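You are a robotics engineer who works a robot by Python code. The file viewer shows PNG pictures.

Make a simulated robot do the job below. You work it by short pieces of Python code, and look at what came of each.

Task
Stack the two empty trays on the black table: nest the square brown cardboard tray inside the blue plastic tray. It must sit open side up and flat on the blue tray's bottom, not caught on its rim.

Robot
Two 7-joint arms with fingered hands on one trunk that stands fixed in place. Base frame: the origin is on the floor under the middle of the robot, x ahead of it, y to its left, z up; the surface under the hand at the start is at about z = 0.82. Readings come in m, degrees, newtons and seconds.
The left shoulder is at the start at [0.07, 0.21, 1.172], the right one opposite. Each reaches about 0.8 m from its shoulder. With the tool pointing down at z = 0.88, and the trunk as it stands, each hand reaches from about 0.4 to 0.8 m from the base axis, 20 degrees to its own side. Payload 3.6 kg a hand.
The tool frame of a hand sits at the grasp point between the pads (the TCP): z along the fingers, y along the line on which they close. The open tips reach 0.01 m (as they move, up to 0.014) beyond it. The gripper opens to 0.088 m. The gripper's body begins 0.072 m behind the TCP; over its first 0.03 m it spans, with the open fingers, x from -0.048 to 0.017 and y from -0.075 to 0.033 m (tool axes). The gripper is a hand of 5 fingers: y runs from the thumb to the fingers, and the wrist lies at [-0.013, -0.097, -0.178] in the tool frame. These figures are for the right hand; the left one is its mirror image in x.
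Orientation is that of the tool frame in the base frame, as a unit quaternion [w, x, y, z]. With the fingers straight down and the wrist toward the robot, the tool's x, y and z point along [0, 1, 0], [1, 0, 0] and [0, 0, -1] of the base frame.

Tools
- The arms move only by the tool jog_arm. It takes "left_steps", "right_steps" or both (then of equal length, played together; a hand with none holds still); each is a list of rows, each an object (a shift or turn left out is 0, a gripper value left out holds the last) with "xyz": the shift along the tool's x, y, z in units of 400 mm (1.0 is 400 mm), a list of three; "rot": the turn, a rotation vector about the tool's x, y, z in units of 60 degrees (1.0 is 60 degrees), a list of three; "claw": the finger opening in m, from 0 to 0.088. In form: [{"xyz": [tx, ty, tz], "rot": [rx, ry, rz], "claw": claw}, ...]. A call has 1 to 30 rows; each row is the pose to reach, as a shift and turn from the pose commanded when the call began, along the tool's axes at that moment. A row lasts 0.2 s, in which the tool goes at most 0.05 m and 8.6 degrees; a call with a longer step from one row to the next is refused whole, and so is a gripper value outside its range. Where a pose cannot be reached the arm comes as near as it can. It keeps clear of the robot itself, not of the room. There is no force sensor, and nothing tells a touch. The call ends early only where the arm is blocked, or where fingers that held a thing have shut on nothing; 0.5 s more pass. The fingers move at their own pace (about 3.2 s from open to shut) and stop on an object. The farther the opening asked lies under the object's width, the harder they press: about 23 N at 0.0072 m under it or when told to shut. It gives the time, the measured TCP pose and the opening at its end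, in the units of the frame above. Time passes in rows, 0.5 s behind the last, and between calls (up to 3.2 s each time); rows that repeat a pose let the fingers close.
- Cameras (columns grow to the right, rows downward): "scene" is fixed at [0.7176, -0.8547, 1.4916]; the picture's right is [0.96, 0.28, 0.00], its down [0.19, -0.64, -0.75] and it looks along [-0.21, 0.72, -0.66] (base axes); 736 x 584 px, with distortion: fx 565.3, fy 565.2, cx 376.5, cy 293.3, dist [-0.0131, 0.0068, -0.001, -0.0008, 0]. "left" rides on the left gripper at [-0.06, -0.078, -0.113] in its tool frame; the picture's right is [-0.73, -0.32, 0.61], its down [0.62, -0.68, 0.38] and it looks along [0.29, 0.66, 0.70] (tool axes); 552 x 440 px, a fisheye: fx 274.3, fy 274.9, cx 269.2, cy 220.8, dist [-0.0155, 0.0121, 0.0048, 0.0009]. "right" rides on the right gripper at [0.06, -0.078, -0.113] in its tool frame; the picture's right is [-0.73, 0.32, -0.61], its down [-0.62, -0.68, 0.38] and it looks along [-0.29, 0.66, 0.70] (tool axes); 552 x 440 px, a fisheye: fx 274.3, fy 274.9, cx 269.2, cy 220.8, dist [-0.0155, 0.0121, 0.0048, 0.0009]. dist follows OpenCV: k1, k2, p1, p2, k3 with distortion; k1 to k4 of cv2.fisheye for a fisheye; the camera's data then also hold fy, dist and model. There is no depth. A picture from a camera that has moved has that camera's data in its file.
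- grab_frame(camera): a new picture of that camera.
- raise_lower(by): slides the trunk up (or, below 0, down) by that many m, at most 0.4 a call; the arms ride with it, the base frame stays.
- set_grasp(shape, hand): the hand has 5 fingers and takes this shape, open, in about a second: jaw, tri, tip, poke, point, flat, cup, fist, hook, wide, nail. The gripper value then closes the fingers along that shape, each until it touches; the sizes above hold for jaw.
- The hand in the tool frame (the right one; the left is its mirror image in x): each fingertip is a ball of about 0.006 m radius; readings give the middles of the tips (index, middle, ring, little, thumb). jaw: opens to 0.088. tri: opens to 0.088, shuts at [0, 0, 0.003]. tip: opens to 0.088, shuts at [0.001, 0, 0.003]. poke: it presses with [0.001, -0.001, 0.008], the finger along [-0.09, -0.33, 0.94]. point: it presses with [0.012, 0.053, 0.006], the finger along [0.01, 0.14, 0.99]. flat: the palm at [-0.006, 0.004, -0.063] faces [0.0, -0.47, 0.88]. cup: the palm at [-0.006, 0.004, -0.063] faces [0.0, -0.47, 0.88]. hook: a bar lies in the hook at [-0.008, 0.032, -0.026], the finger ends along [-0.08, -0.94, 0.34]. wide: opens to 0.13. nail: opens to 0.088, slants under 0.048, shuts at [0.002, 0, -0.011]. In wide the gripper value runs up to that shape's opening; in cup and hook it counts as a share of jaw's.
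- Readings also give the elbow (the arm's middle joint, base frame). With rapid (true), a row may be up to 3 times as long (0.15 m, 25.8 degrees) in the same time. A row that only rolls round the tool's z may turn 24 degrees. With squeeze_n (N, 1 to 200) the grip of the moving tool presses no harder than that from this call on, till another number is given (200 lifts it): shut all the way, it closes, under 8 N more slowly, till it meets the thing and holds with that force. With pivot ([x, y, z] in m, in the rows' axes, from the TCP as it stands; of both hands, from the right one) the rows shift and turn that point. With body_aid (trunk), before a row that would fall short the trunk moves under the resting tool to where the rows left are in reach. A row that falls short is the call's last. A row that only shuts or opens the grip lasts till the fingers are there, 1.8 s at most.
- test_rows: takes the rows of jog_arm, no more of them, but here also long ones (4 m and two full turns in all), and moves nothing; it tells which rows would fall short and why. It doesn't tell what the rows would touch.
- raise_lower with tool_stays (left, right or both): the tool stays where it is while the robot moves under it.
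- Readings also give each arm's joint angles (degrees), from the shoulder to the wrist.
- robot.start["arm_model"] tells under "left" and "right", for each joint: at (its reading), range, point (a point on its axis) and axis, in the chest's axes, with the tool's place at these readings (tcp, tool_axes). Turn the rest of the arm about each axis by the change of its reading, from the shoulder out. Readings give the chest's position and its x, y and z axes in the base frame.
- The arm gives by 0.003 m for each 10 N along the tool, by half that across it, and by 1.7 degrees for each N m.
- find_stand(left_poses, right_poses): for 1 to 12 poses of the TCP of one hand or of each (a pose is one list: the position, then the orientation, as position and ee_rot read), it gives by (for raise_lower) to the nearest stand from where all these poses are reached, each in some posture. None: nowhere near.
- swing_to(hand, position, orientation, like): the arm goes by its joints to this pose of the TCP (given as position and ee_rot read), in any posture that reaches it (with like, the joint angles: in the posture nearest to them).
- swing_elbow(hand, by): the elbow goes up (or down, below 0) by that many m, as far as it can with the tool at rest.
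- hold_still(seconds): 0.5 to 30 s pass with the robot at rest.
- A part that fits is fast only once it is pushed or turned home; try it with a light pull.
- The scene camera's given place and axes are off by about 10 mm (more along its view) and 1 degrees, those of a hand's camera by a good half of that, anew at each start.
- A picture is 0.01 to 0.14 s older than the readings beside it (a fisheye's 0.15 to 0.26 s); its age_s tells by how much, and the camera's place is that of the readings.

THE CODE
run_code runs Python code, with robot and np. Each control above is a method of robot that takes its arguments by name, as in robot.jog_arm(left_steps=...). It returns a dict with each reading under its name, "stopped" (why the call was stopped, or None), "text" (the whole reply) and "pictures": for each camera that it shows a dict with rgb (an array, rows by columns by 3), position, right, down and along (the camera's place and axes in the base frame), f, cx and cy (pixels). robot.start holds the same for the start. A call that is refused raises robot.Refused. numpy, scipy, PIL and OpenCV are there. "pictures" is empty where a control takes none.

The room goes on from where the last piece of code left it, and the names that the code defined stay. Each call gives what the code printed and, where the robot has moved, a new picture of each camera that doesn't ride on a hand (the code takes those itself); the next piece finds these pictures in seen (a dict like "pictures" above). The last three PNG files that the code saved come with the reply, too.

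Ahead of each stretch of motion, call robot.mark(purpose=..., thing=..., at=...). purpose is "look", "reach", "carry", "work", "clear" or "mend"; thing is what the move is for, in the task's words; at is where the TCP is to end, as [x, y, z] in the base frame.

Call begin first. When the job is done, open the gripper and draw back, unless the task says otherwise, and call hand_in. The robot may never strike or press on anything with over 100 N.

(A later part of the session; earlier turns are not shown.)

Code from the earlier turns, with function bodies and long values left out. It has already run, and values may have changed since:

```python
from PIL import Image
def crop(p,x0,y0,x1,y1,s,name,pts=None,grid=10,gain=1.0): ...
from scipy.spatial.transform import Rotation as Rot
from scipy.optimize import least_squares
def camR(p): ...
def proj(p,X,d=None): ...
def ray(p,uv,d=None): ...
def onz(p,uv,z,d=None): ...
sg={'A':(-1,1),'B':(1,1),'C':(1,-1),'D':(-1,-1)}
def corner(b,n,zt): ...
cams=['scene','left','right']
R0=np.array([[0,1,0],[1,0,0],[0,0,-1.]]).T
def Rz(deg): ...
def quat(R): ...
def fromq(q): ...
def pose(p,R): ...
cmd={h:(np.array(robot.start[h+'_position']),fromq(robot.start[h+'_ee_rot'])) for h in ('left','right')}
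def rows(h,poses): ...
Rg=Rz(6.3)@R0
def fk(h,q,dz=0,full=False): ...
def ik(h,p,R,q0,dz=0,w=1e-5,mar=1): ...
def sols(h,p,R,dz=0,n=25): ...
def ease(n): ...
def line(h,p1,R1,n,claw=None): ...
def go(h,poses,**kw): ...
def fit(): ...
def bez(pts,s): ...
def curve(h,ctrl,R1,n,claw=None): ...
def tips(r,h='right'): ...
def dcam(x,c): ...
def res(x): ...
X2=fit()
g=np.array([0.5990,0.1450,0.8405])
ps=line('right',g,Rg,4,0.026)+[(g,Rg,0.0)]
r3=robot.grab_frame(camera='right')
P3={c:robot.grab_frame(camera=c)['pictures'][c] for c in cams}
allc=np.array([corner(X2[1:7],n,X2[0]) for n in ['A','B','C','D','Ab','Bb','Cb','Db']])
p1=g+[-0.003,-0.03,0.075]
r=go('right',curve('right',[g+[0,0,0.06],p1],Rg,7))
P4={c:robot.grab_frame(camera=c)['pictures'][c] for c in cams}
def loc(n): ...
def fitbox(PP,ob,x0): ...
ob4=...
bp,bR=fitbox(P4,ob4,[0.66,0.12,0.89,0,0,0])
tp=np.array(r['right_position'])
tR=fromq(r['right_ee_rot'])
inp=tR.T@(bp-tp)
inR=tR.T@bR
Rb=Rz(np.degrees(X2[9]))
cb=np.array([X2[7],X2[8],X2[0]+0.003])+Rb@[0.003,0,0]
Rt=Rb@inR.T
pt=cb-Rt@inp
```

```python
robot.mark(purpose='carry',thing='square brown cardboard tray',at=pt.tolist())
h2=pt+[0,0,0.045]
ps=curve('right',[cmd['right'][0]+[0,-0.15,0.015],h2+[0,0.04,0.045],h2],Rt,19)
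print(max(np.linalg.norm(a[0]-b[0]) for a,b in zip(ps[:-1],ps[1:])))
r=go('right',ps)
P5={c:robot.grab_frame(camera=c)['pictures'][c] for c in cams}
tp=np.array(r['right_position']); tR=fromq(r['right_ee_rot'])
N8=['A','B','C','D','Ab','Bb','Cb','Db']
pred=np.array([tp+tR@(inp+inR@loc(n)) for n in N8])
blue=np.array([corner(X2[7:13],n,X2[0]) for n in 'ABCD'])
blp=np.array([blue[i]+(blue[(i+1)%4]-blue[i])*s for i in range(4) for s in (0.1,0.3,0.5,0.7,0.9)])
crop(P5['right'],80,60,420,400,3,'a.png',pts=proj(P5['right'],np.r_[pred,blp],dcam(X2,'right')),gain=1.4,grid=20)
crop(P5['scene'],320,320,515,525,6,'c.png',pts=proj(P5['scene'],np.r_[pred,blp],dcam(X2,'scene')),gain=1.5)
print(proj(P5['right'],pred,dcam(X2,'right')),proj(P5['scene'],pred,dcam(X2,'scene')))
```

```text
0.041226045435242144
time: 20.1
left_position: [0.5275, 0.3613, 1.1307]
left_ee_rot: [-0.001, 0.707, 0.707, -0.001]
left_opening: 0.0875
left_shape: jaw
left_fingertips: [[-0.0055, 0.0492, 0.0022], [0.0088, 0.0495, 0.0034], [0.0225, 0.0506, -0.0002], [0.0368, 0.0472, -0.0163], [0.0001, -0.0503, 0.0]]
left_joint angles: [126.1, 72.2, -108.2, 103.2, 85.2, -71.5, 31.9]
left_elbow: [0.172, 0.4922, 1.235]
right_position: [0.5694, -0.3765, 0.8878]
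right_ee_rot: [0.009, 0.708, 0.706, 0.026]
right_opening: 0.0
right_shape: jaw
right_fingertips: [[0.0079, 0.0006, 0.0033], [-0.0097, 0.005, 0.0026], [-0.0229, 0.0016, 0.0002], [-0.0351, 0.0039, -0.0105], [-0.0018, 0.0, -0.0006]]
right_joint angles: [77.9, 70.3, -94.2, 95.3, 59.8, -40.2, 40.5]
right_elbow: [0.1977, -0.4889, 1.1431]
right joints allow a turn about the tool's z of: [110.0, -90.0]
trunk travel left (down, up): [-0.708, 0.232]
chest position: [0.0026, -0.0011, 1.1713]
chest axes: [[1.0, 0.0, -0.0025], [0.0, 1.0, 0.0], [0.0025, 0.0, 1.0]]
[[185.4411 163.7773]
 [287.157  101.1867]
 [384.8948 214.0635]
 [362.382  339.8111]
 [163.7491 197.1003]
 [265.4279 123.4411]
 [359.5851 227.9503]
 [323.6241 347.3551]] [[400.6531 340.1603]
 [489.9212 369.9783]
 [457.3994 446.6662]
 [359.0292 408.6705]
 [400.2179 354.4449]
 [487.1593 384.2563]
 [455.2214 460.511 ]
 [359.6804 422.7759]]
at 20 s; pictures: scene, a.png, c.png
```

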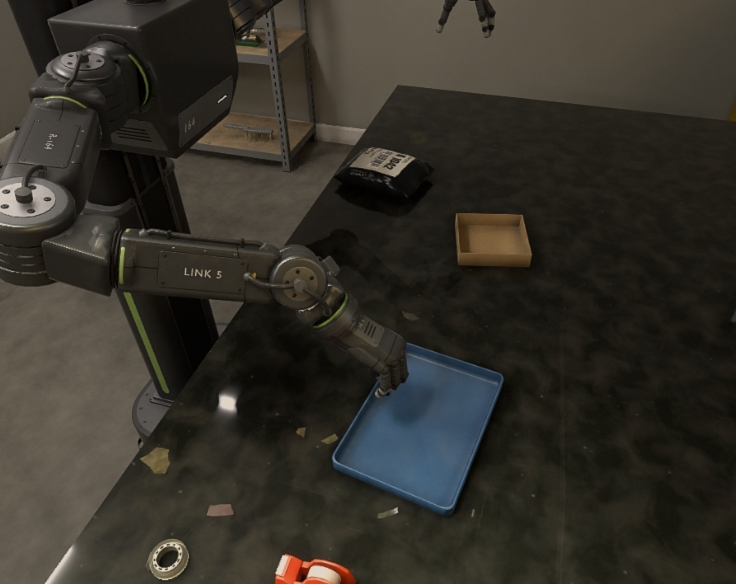

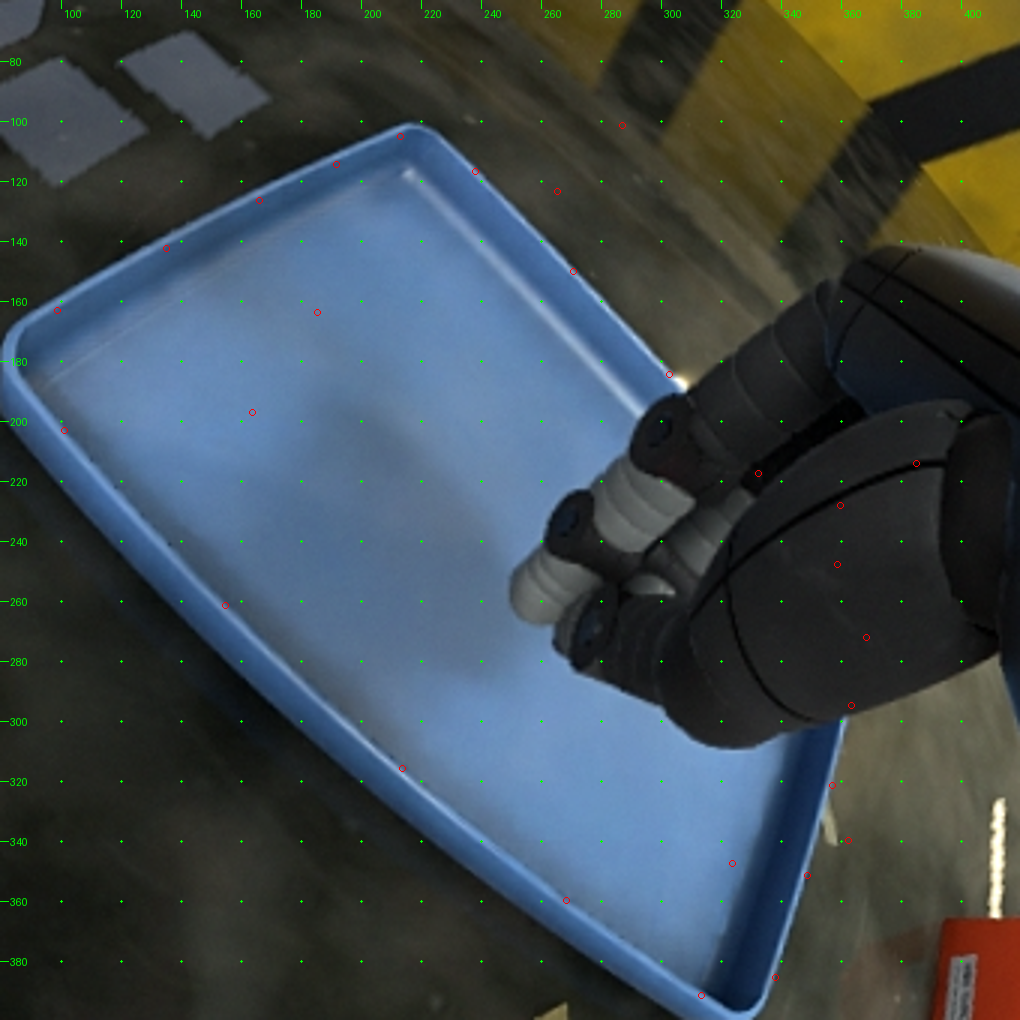

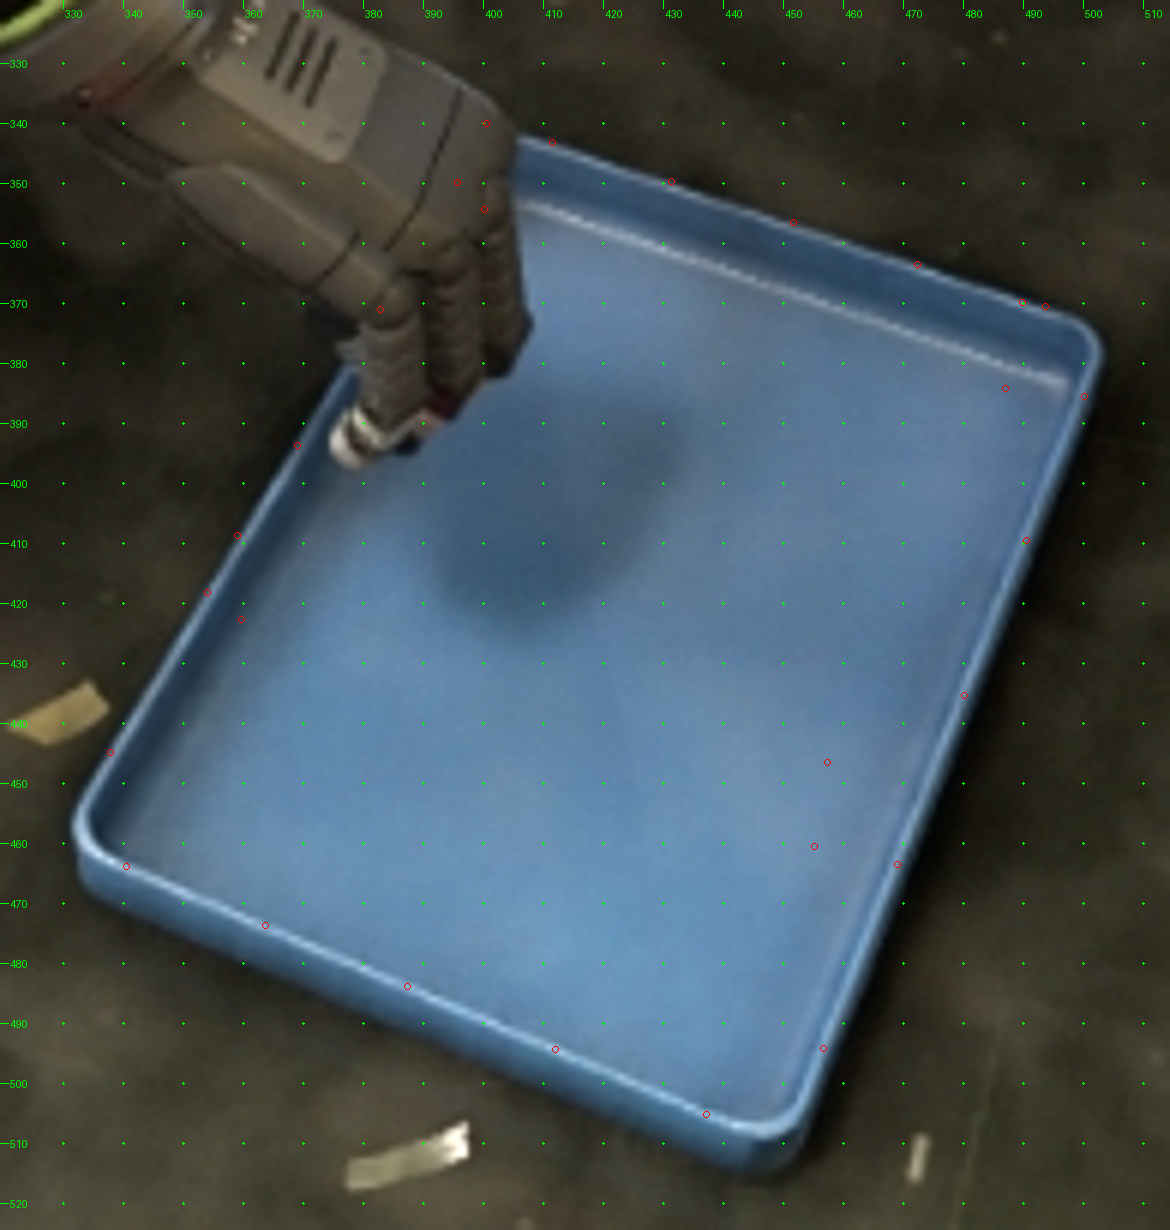

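```python
crop(P5['scene'],445,200,545,280,10,'a.png',gain=1.4)
im=Image.fromarray(P5['left']['rgb']); im.resize((im.width*2,im.height*2),Image.LANCZOS).save('b.png')
crop(P5['left'],400,85,530,210,8,'c.png',gain=1.4)
```

```text
at 20 s; pictures: a.png, b.png, c.png
```

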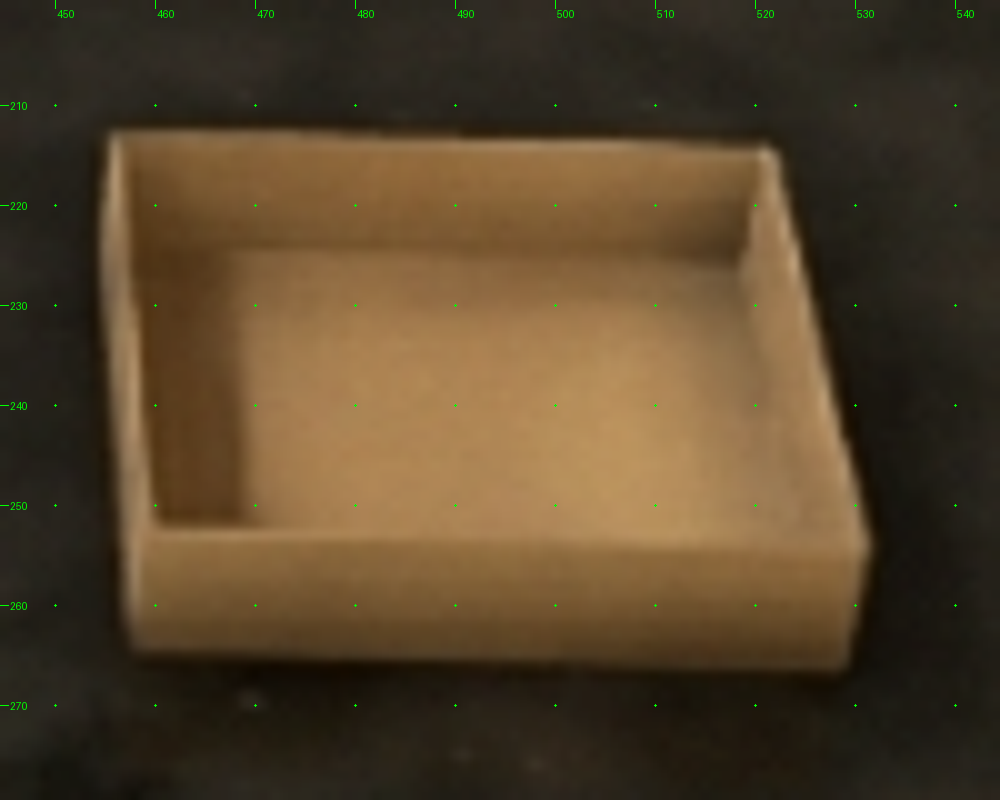

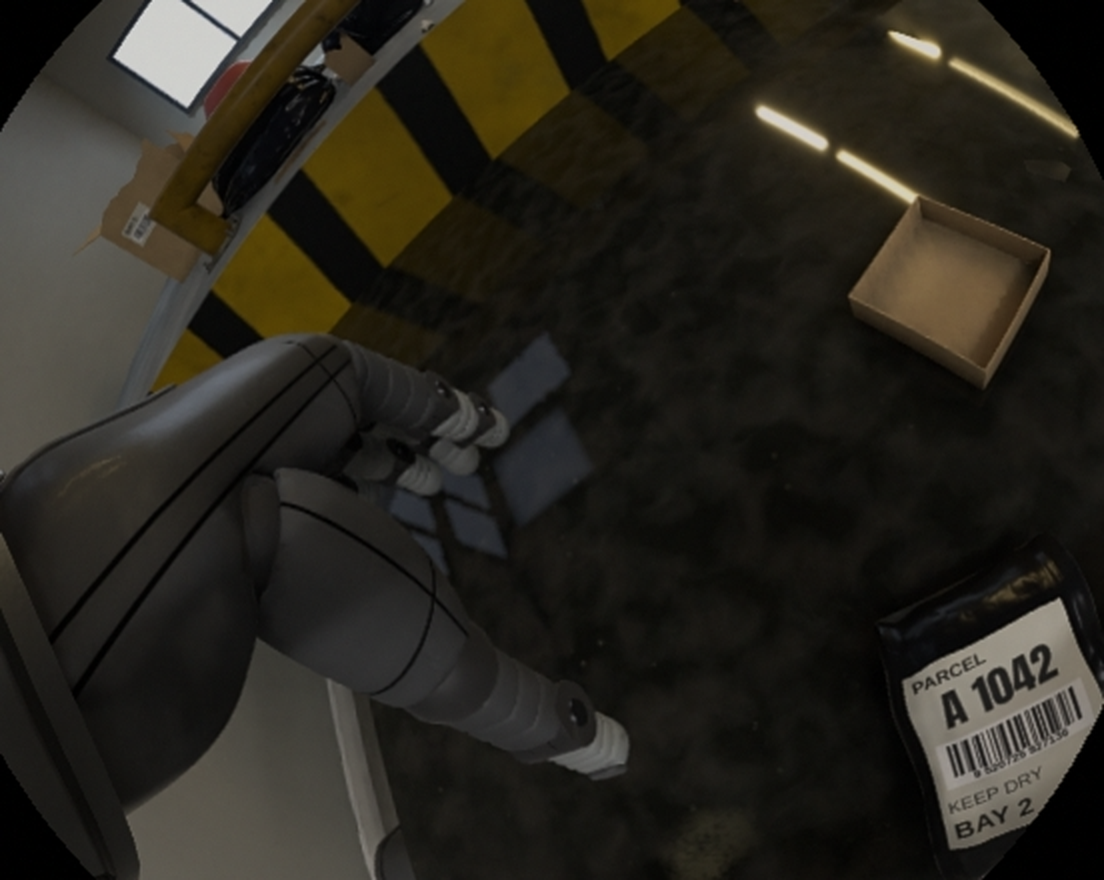

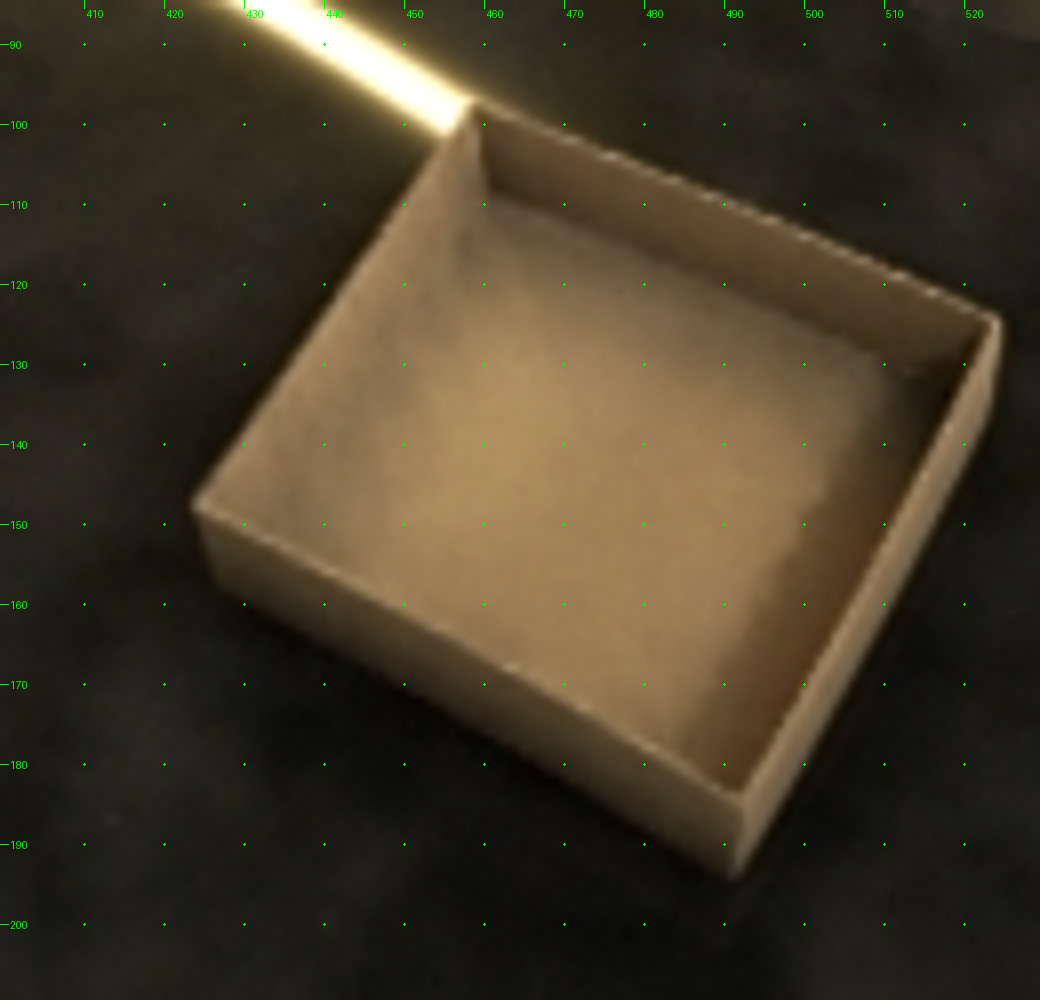

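```python
ob5={'scene':{'A':(455.4,212.3),'B':(522,214),'C':(532,254.6),'Cb':(529.3,266.8),'D':(458.8,252.8),'Db':(457.5,264.8)},
'left':{'B':(423.3,147.7),'C':(458.2,96.6),'D':(525,124),'A':(492.4,185),'Ab':(491.4,194.8)}}
bp,bR=fitbox(P5,ob5,[0.66,0.07,0.82,12,0,0])
yaw=Rot.from_matrix(bR).as_euler('ZYX',degrees=True)[0]
Rg2=Rz(yaw)@R0; g2=np.array([bp[0],bp[1],0.833])
Rp2=Rz(np.degrees(X2[9]))@R0; pl2=np.array([X2[7],X2[8],0.835])
print(robot.test_rows(right_steps=rows('right',[(g2+[0,0,0.06],Rg2,None),(g2,Rg2,None),(g2+[0,0,0.05],Rg2,None),(pl2+[0,0,0.05],Rp2,None),(pl2,Rp2,None),(pl2+[-0.03,0,0.15],Rp2,None)]))['text'])
print(ik('right',g2,Rg2,np.array([73.5,-10.7,-95.1,51.6,43.1,-61.6,70.3])))
```

```text
box [ 0.6647  0.0656  0.8209 13.5534 -0.1582 -0.0954] res [ 0.2  0.  -0.2 -0.1 -0.4 -0.3 -0.4  0.4  0.2 -0.4  0.2  0.5  0.2 -0.1 -0.2 -0.  -0.2 -0.1  0.2  0.  -0.3  0. ]
every row is in reach
right fingertips at the last pose, as now bent (base frame): [[0.606, -0.382, 0.982], [0.607, -0.399, 0.982], [0.602, -0.411, 0.985], [0.602, -0.424, 0.995], [0.603, -0.39, 0.986]]
(array([ 72.7938,  -5.1439, -91.4306,  40.0491,  52.3732, -47.9315,  45.8497]), np.float64(2.9118440227616067e-06))
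at 20 s; pictures: scene
```

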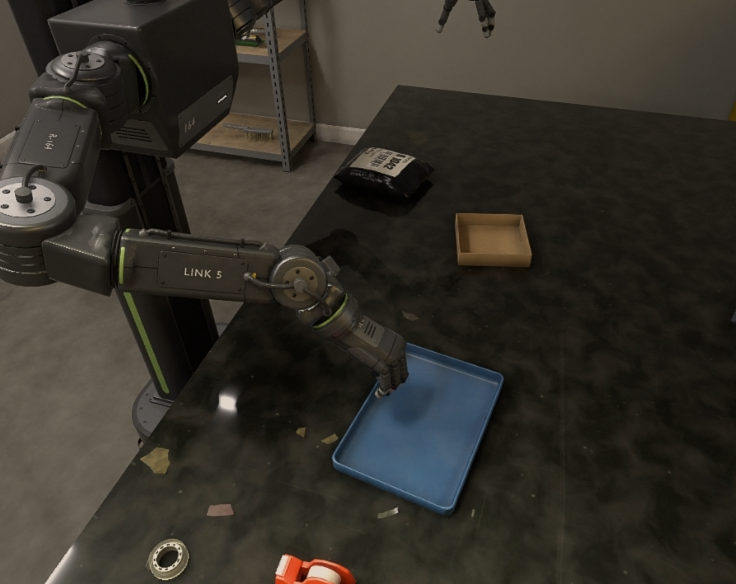

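```python
robot.mark(purpose='mend',thing='square brown cardboard tray',at=g2.tolist())
r=robot.set_grasp(shape='wide',hand='right'); print(r['text']); r_w=r
P6={c:robot.grab_frame(camera=c)['pictures'][c] for c in cams}
crop(P6['scene'],300,290,470,430,7,'c.png',pts=proj(P6['scene'],tips(r),dcam(X2,'scene')),gain=1.8)
crop(P6['right'],150,100,480,440,3,'a.png',pts=proj(P6['right'],tips(r),dcam(X2,'right')),gain=1.6,grid=20)
```

```text
time: 21.0
left_position: [0.5275, 0.3613, 1.1307]
left_ee_rot: [-0.001, 0.707, 0.707, -0.001]
left_opening: 0.0875
left_shape: jaw
left_fingertips: [[-0.0055, 0.0492, 0.0022], [0.0088, 0.0495, 0.0034], [0.0225, 0.0506, -0.0002], [0.0368, 0.0472, -0.0163], [0.0001, -0.0503, 0.0]]
left_joint angles: [126.1, 72.2, -108.2, 103.2, 85.2, -71.5, 31.9]
left_elbow: [0.172, 0.4922, 1.235]
right_position: [0.5692, -0.3764, 0.8881]
right_ee_rot: [0.009, 0.708, 0.706, 0.026]
right_opening: 0.1233
right_shape: wide
right_fingertips: [[0.0067, 0.0704, -0.0101], [-0.0088, 0.0681, -0.0096], [-0.024, 0.0673, -0.0107], [-0.0396, 0.06, -0.0269], [-0.0022, -0.0695, -0.0111]]
right_joint angles: [77.9, 70.3, -94.2, 95.4, 59.9, -40.2, 40.5]
right_elbow: [0.1977, -0.4889, 1.1431]
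trunk travel left (down, up): [-0.708, 0.232]
chest position: [0.0026, -0.0011, 1.1713]
chest axes: [[1.0, 0.0, -0.0024], [0.0, 1.0, 0.0], [0.0024, 0.0, 1.0]]
at 21 s; pictures: scene, c.png, a.png
```

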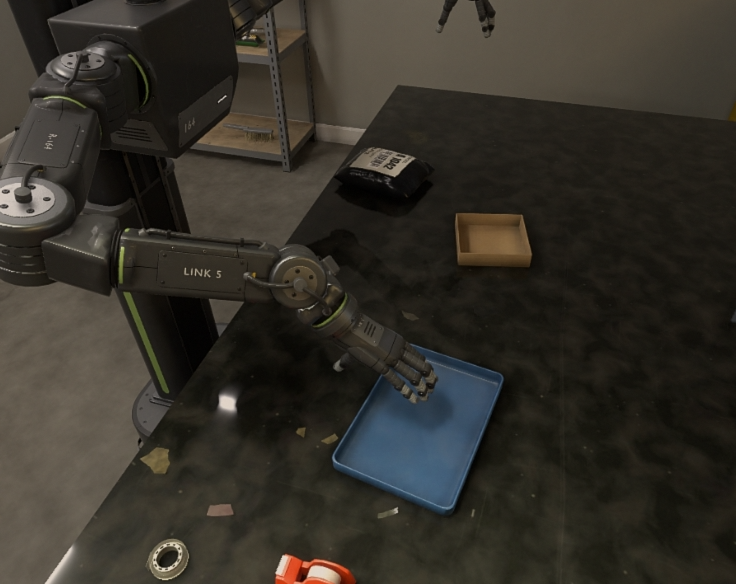

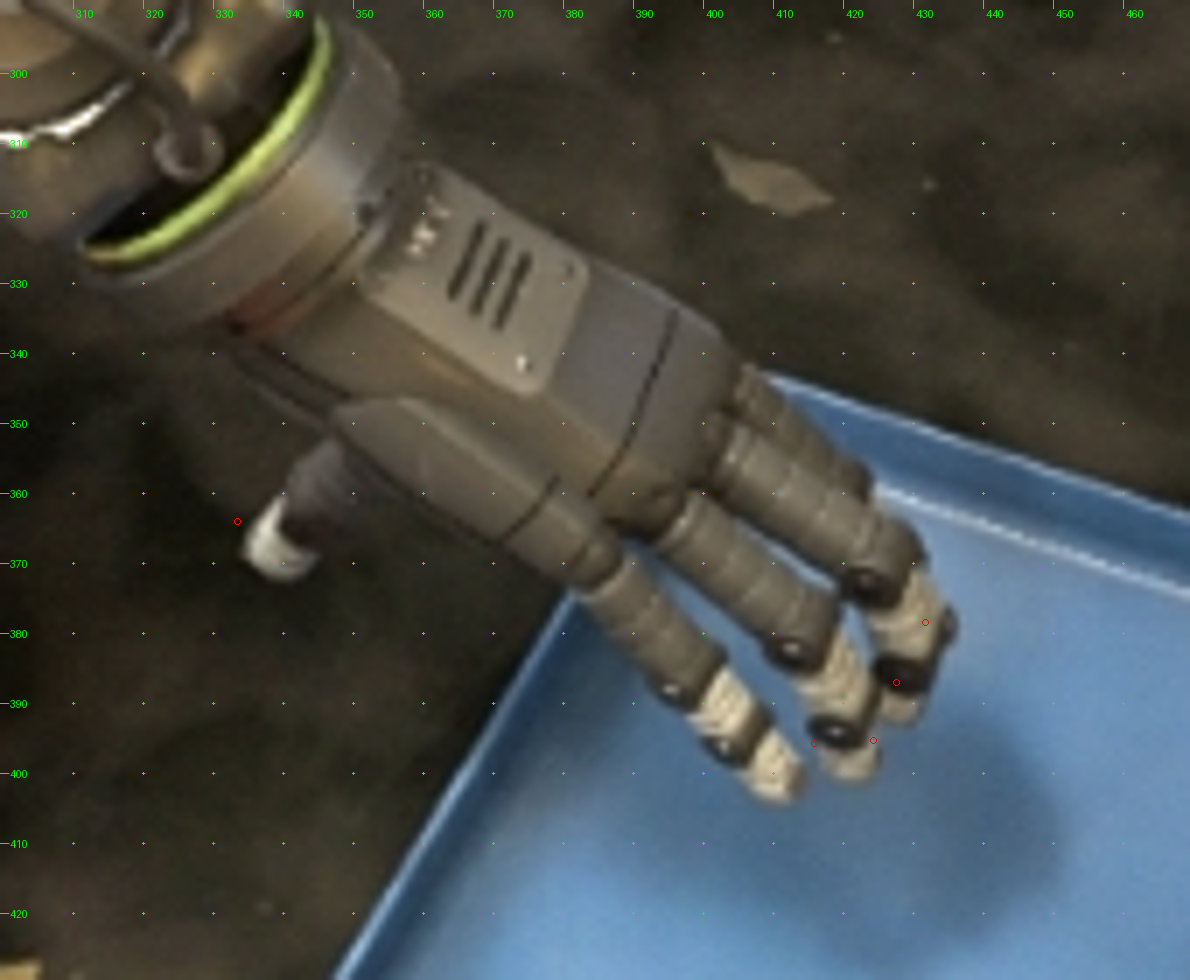

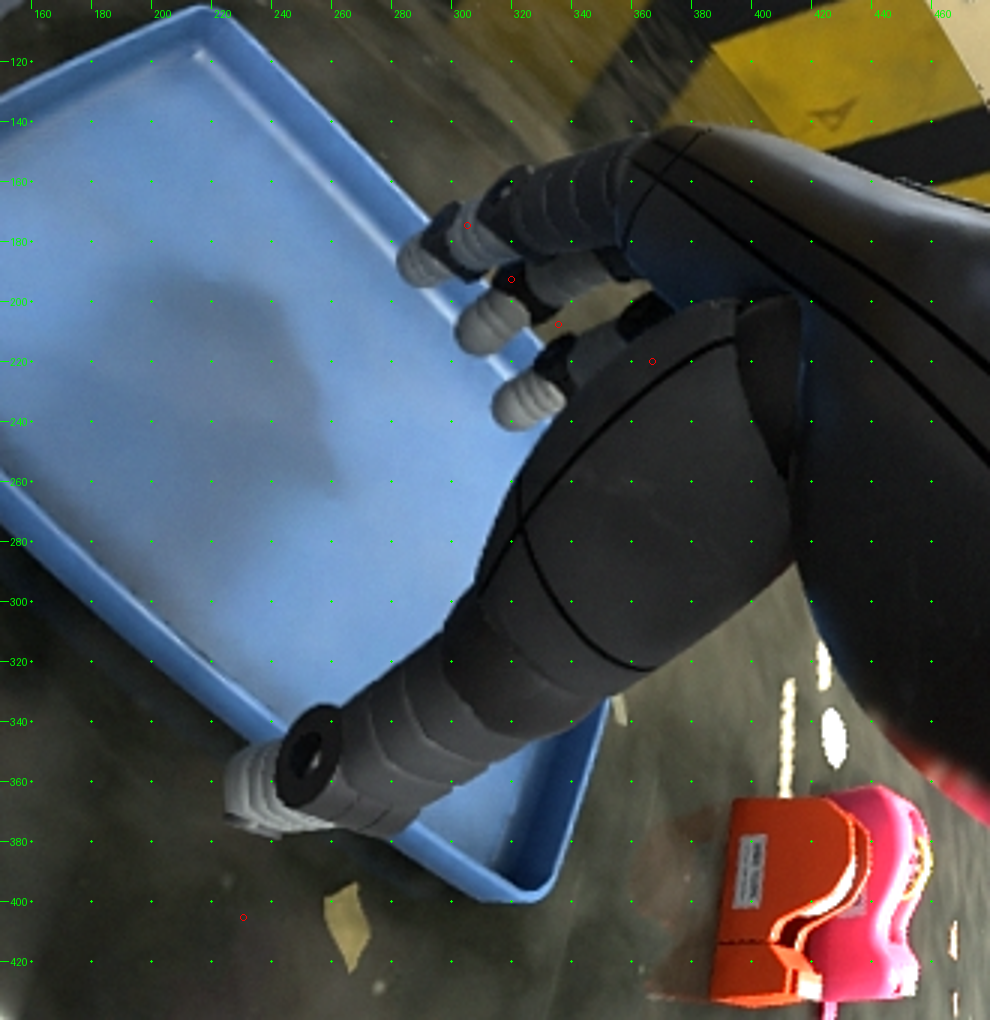

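```python
h3=np.array([bp[0],bp[1],0.885])+Rz(yaw)@[0,0.004,0]
robot.mark(purpose='mend',thing='square brown cardboard tray',at=g2.tolist())
ps=curve('right',[cmd['right'][0]+[0.02,0.1,0.03],h3+[-0.015,-0.08,0.04],h3],Rg2,16,0.106)
print(max(np.linalg.norm(a[0]-b[0]) for a,b in zip(ps[:-1],ps[1:])))
r=go('right',ps)
P7={c:robot.grab_frame(camera=c)['pictures'][c] for c in cams}
allc=np.array([bp+bR@loc(n) for n in N8])
crop(P7['right'],80,130,400,440,3,'a.png',pts=proj(P7['right'],np.r_[tips(r),allc],dcam(X2,'right')),gain=1.6,grid=20)
crop(P7['left'],400,65,540,210,7,'b.png',pts=proj(P7['left'],np.r_[tips(r),allc],dcam(X2,'left')),gain=1.8)
crop(P7['scene'],440,165,550,280,9,'c.png',pts=proj(P7['scene'],np.r_[tips(r),allc],dcam(X2,'scene')),gain=1.8)
```

```text
0.045011771598007635
time: 25.5
left_position: [0.5282, 0.3618, 1.1298]
left_ee_rot: [-0.001, 0.707, 0.707, -0.001]
left_opening: 0.0875
left_shape: jaw
left_fingertips: [[-0.0055, 0.0492, 0.0022], [0.0088, 0.0495, 0.0034], [0.0225, 0.0506, -0.0002], [0.0368, 0.0472, -0.0163], [0.0001, -0.0503, 0.0]]
left_joint angles: [126.2, 72.3, -108.2, 103.5, 85.1, -71.6, 32.0]
left_elbow: [0.172, 0.4922, 1.235]
right_position: [0.6649, 0.0677, 0.8842]
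right_ee_rot: [0.0, 0.621, 0.784, 0.001]
right_opening: 0.1038
right_shape: wide
right_fingertips: [[0.0051, 0.0589, -0.0027], [-0.0085, 0.0599, -0.0023], [-0.0228, 0.0588, -0.0047], [-0.0364, 0.0577, -0.0239], [0.0003, -0.0594, -0.004]]
right_joint angles: [78.7, -1.0, -91.7, 50.2, 54.5, -54.3, 49.5]
right_elbow: [0.3689, -0.178, 1.1091]
right joints allow a turn about the tool's z of: [40.0, -40.0]
trunk travel left (down, up): [-0.708, 0.232]
chest position: [0.0038, 0.0011, 1.1722]
chest axes: [[1.0, 0.0, -0.0031], [0.0, 1.0, -0.0016], [0.0031, 0.0016, 1.0]]
at 26 s; pictures: scene, a.png, b.png, c.png
```

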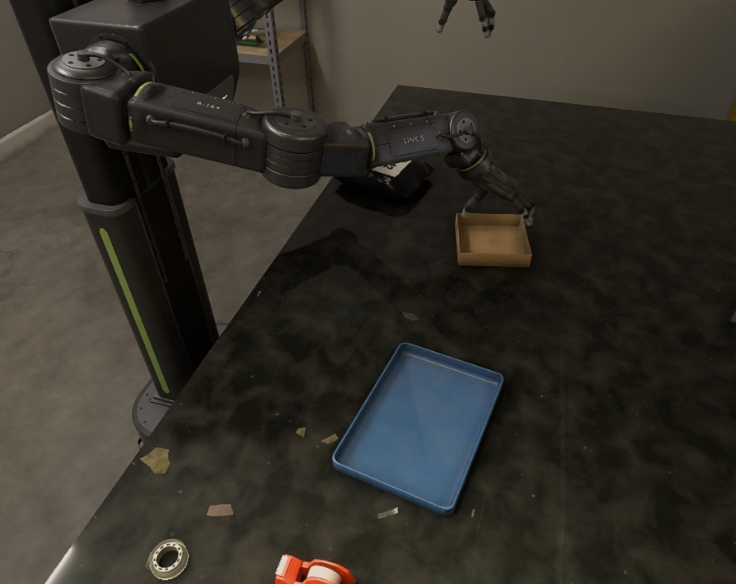

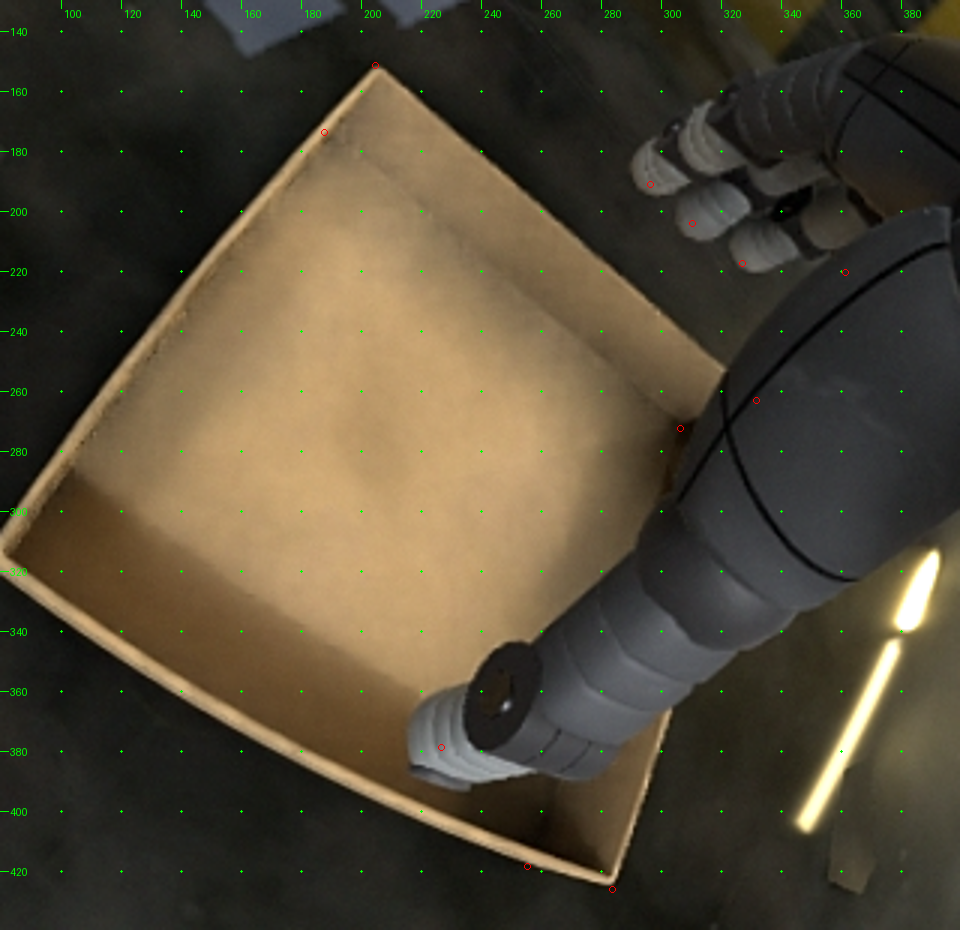

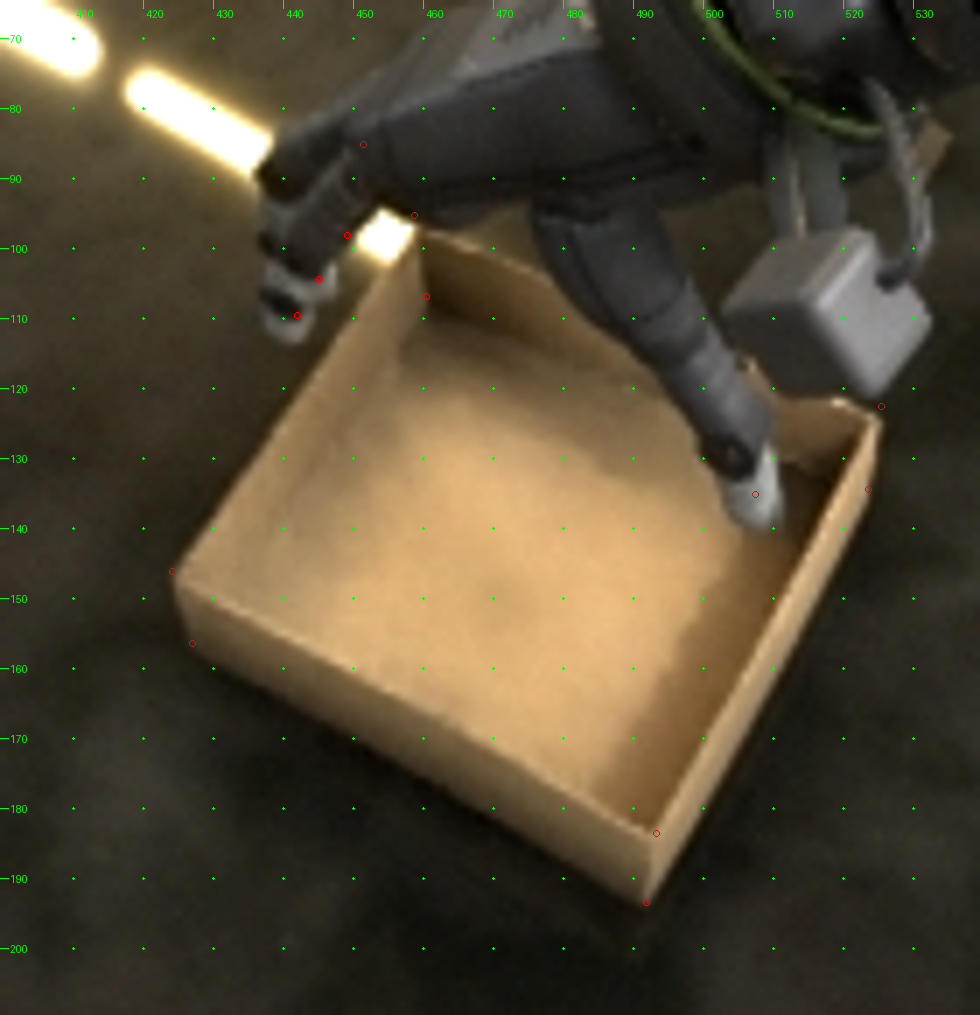

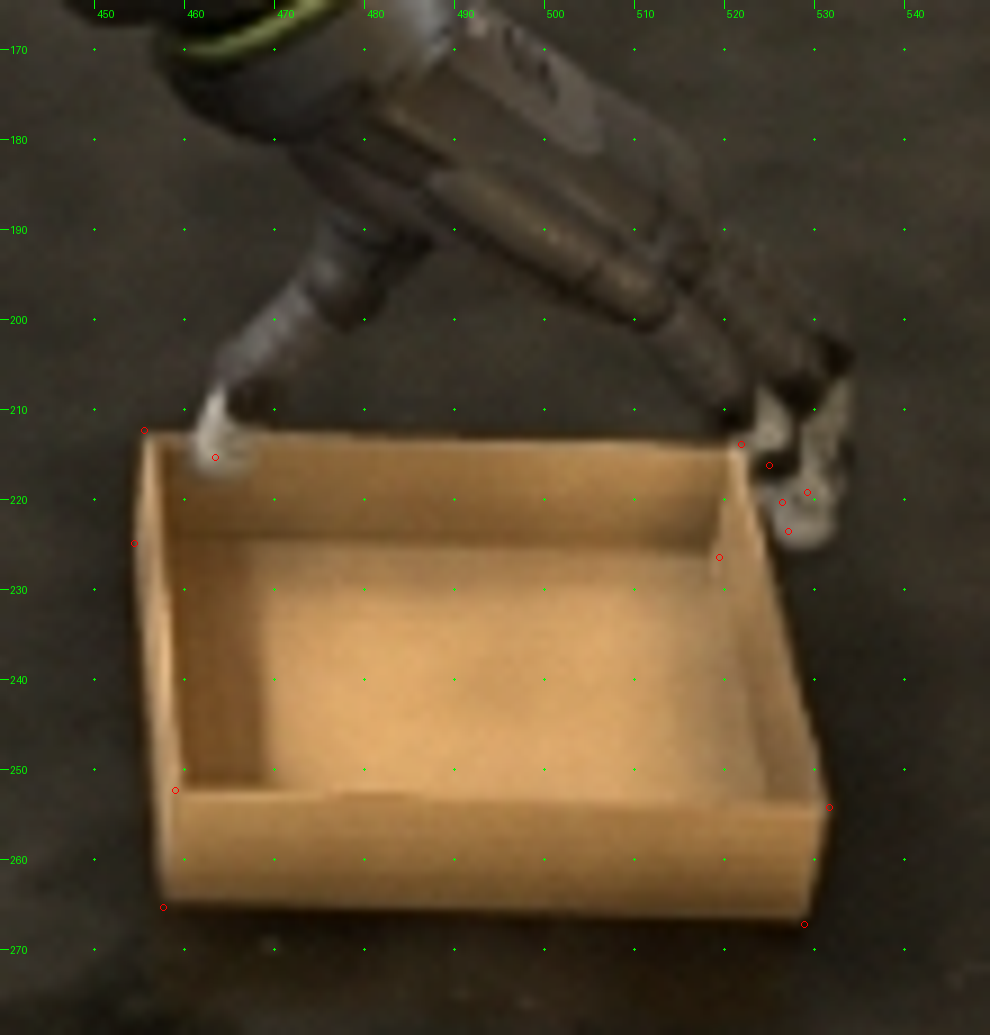

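```python
g2=np.array([bp[0],bp[1],0.835])+Rz(yaw)@[-0.0015,0.005,0]
robot.mark(purpose='mend',thing='square brown cardboard tray',at=g2.tolist())
ps=line('right',g2,Rg2,8,0.089)+[(g2,Rg2,0.113)]
r=go('right',ps)
P8={c:robot.grab_frame(camera=c)['pictures'][c] for c in cams}
crop(P8['right'],80,100,400,440,3,'a.png',pts=proj(P8['right'],np.r_[tips(r),allc],dcam(X2,'right')),gain=1.6,grid=20)
crop(P8['left'],400,65,540,210,7,'b.png',pts=proj(P8['left'],np.r_[tips(r),allc],dcam(X2,'left')),gain=1.8)
crop(P8['scene'],440,165,550,280,9,'c.png',pts=proj(P8['scene'],np.r_[tips(r),allc],dcam(X2,'scene')),gain=1.8)
```

```text
time: 28.6
left_position: [0.5282, 0.3619, 1.1298]
left_ee_rot: [-0.001, 0.707, 0.707, -0.001]
left_opening: 0.0875
left_shape: jaw
left_fingertips: [[-0.0055, 0.0492, 0.0022], [0.0088, 0.0495, 0.0034], [0.0225, 0.0506, -0.0002], [0.0368, 0.0472, -0.0163], [0.0001, -0.0503, 0.0]]
left_joint angles: [126.2, 72.3, -108.2, 103.5, 85.1, -71.6, 32.0]
left_elbow: [0.172, 0.4922, 1.235]
right_position: [0.6609, 0.069, 0.835]
right_ee_rot: [0.0, 0.621, 0.784, 0.001]
right_opening: 0.1106
right_shape: wide
right_fingertips: [[0.0048, 0.0578, -0.0034], [-0.0088, 0.0576, -0.003], [-0.0233, 0.0634, -0.0079], [-0.0361, 0.059, -0.0243], [-0.0004, -0.0529, -0.0013]]
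right_joint angles: [73.5, -3.2, -92.6, 44.9, 51.2, -49.4, 49.6]
right_elbow: [0.3616, -0.1623, 1.0832]
right joints allow a turn about the tool's z of: [30.0, -30.0]
trunk travel left (down, up): [-0.708, 0.232]
chest position: [0.0037, 0.0012, 1.1721]
chest axes: [[1.0, 0.0, -0.0031], [0.0, 1.0, -0.0017], [0.0031, 0.0017, 1.0]]
at 29 s; pictures: scene, a.png, b.png, c.png
```

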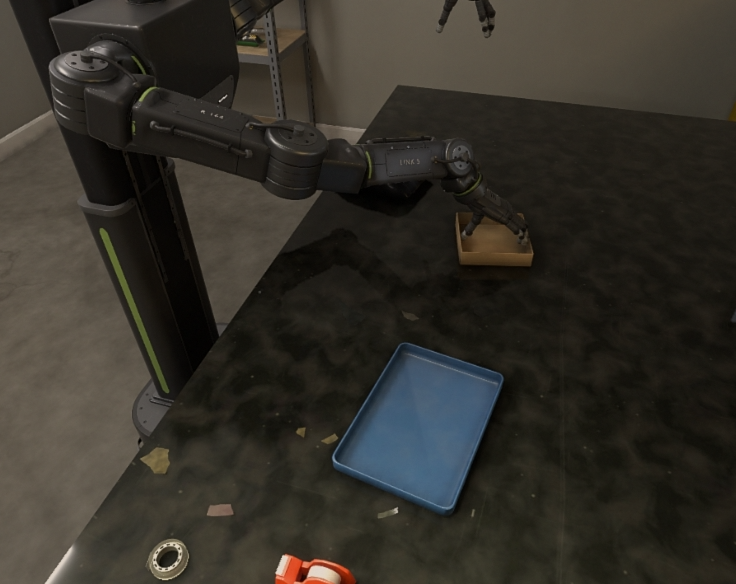

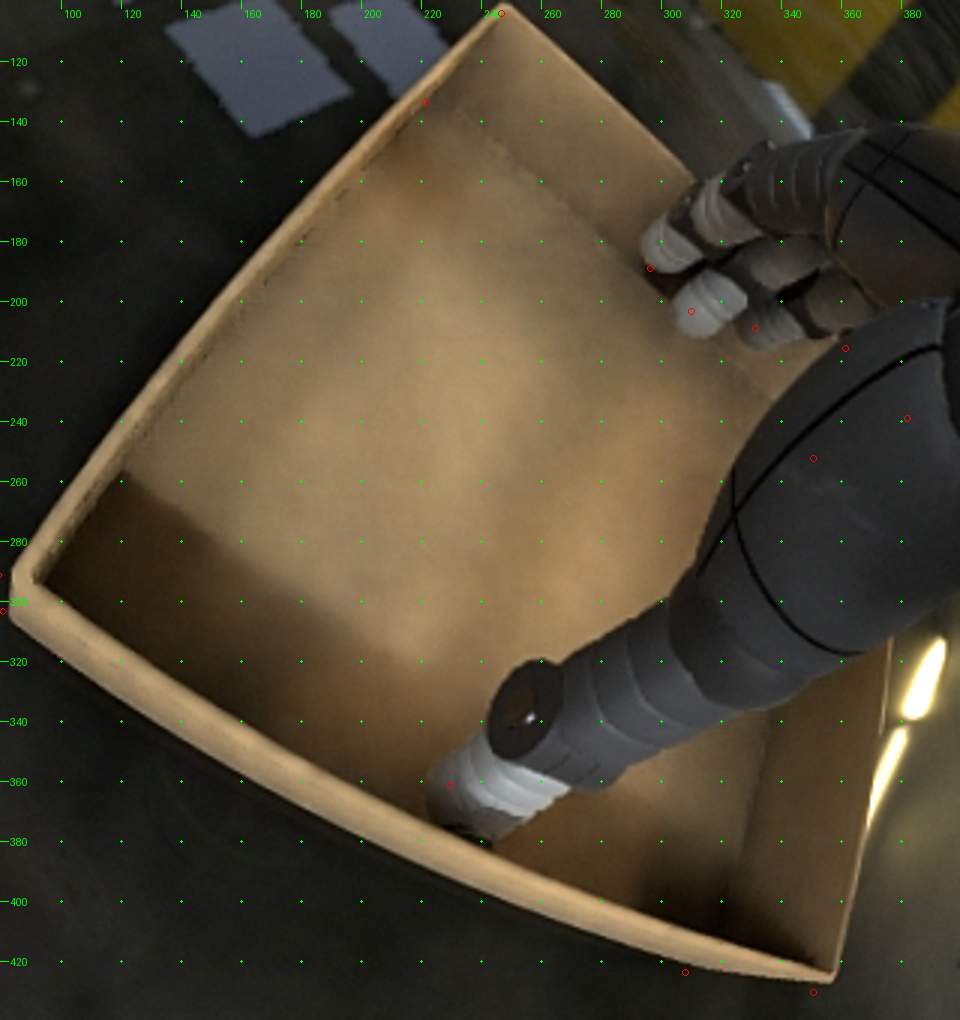

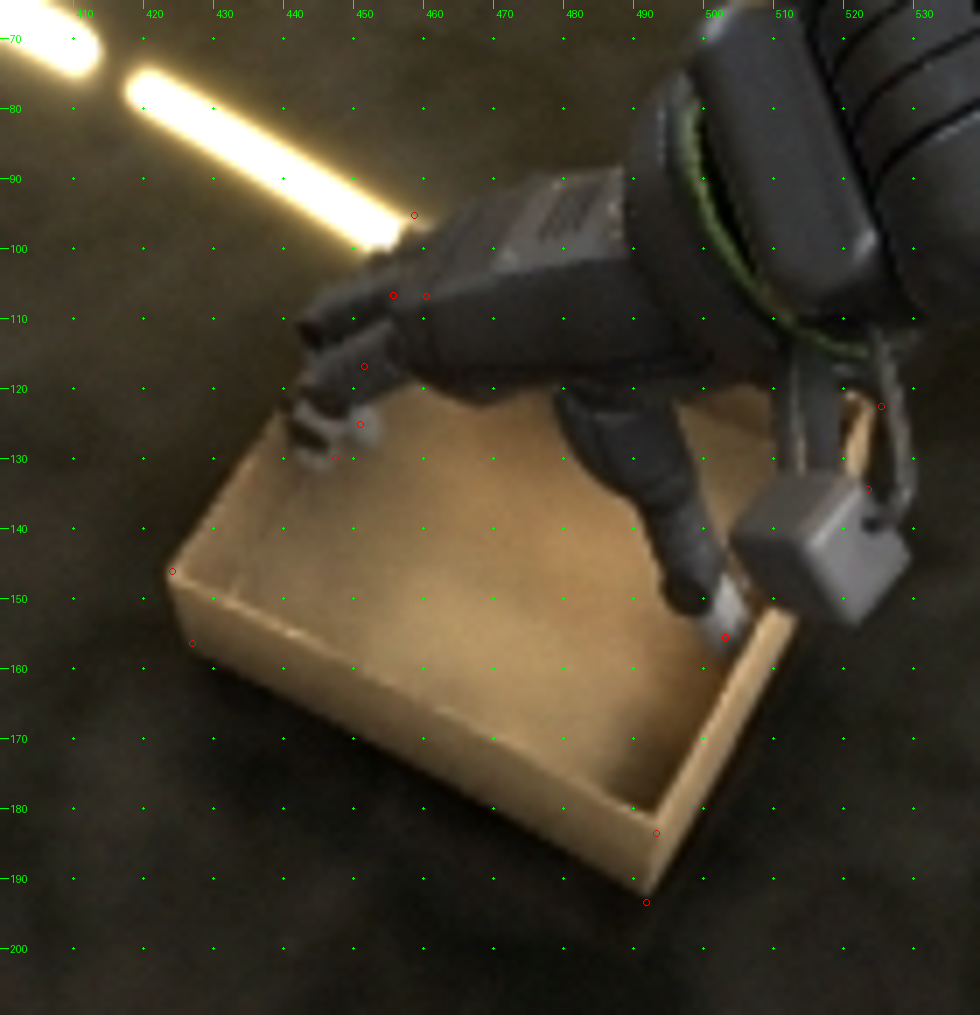

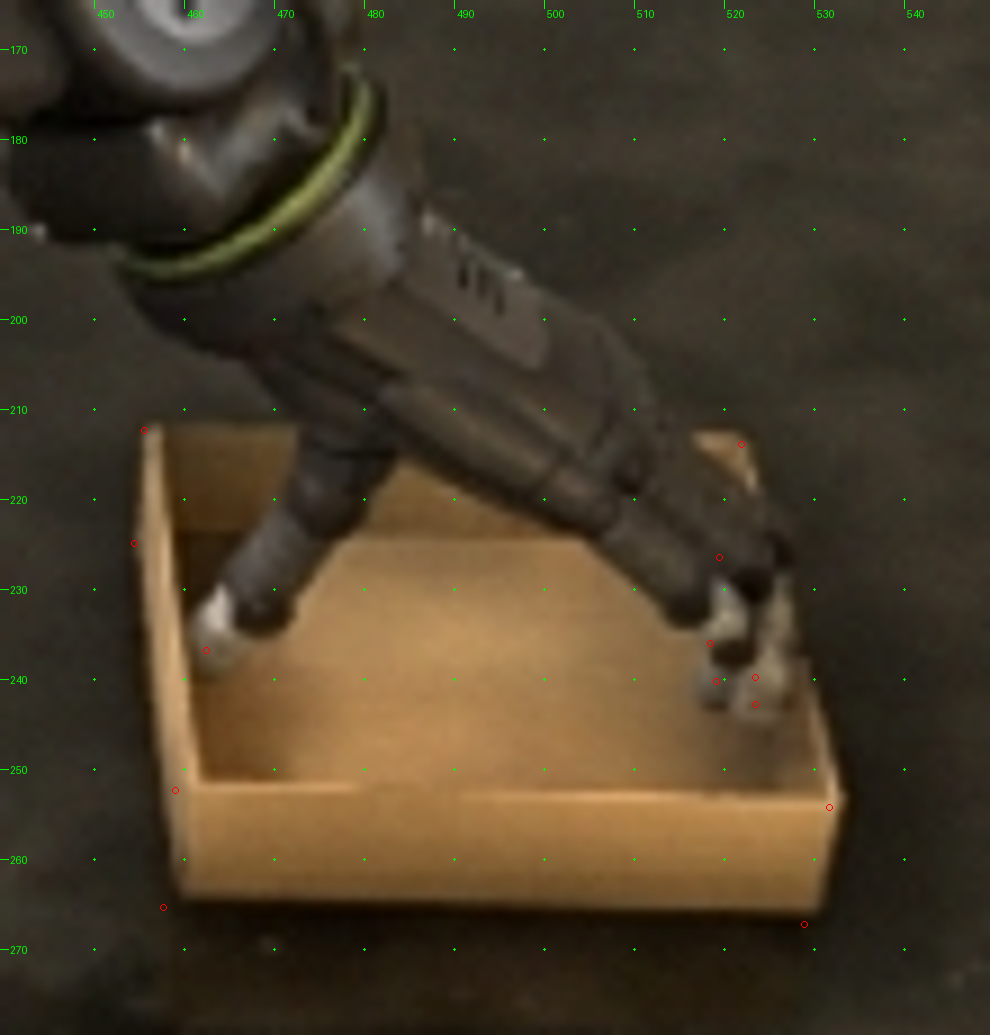

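```python
r_g2=r
robot.mark(purpose='carry',thing='square brown cardboard tray',at=pl2.tolist())
p1=g2+[-0.004,-0.05,0.028]
r=go('right',curve('right',[g2+[0,0,0.028],p1],Rz(yaw-2)@R0,7))
P9={c:robot.grab_frame(camera=c)['pictures'][c] for c in cams}
crop(P9['right'],70,90,400,440,3,'a.png',gain=1.6,grid=20)
crop(P9['left'],412,45,552,190,7,'b.png',gain=1.8)
crop(P9['scene'],440,170,550,285,9,'c.png',gain=1.8)
```

```text
time: 30.3
left_position: [0.5283, 0.3618, 1.1298]
left_ee_rot: [-0.001, 0.707, 0.707, -0.001]
left_opening: 0.0875
left_shape: jaw
left_fingertips: [[-0.0055, 0.0492, 0.0022], [0.0088, 0.0495, 0.0034], [0.0225, 0.0506, -0.0002], [0.0368, 0.0472, -0.0163], [0.0001, -0.0503, 0.0]]
left_joint angles: [126.2, 72.3, -108.2, 103.5, 85.1, -71.6, 32.0]
left_elbow: [0.172, 0.4922, 1.235]
right_position: [0.6577, 0.0238, 0.8638]
right_ee_rot: [0.0, 0.631, 0.776, -0.003]
right_opening: 0.1195
right_shape: wide
right_fingertips: [[0.005, 0.0591, -0.0045], [-0.0091, 0.0588, -0.003], [-0.0234, 0.0609, -0.0058], [-0.0361, 0.059, -0.0243], [0.0001, -0.0576, -0.0038]]
right_joint angles: [77.3, 7.3, -93.4, 59.5, 51.8, -53.9, 53.9]
right_elbow: [0.3718, -0.2225, 1.1014]
right joints allow a turn about the tool's z of: [50.0, -60.0]
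trunk travel left (down, up): [-0.707, 0.233]
chest position: [0.0038, 0.0008, 1.1722]
chest axes: [[1.0, 0.0, -0.0031], [0.0, 1.0, -0.0013], [0.0031, 0.0013, 1.0]]
stopped in row 7 (right hand): the held thing left the tool; the commanded pose is now the measured one
at 30 s; pictures: scene, a.png, b.png, c.png
```

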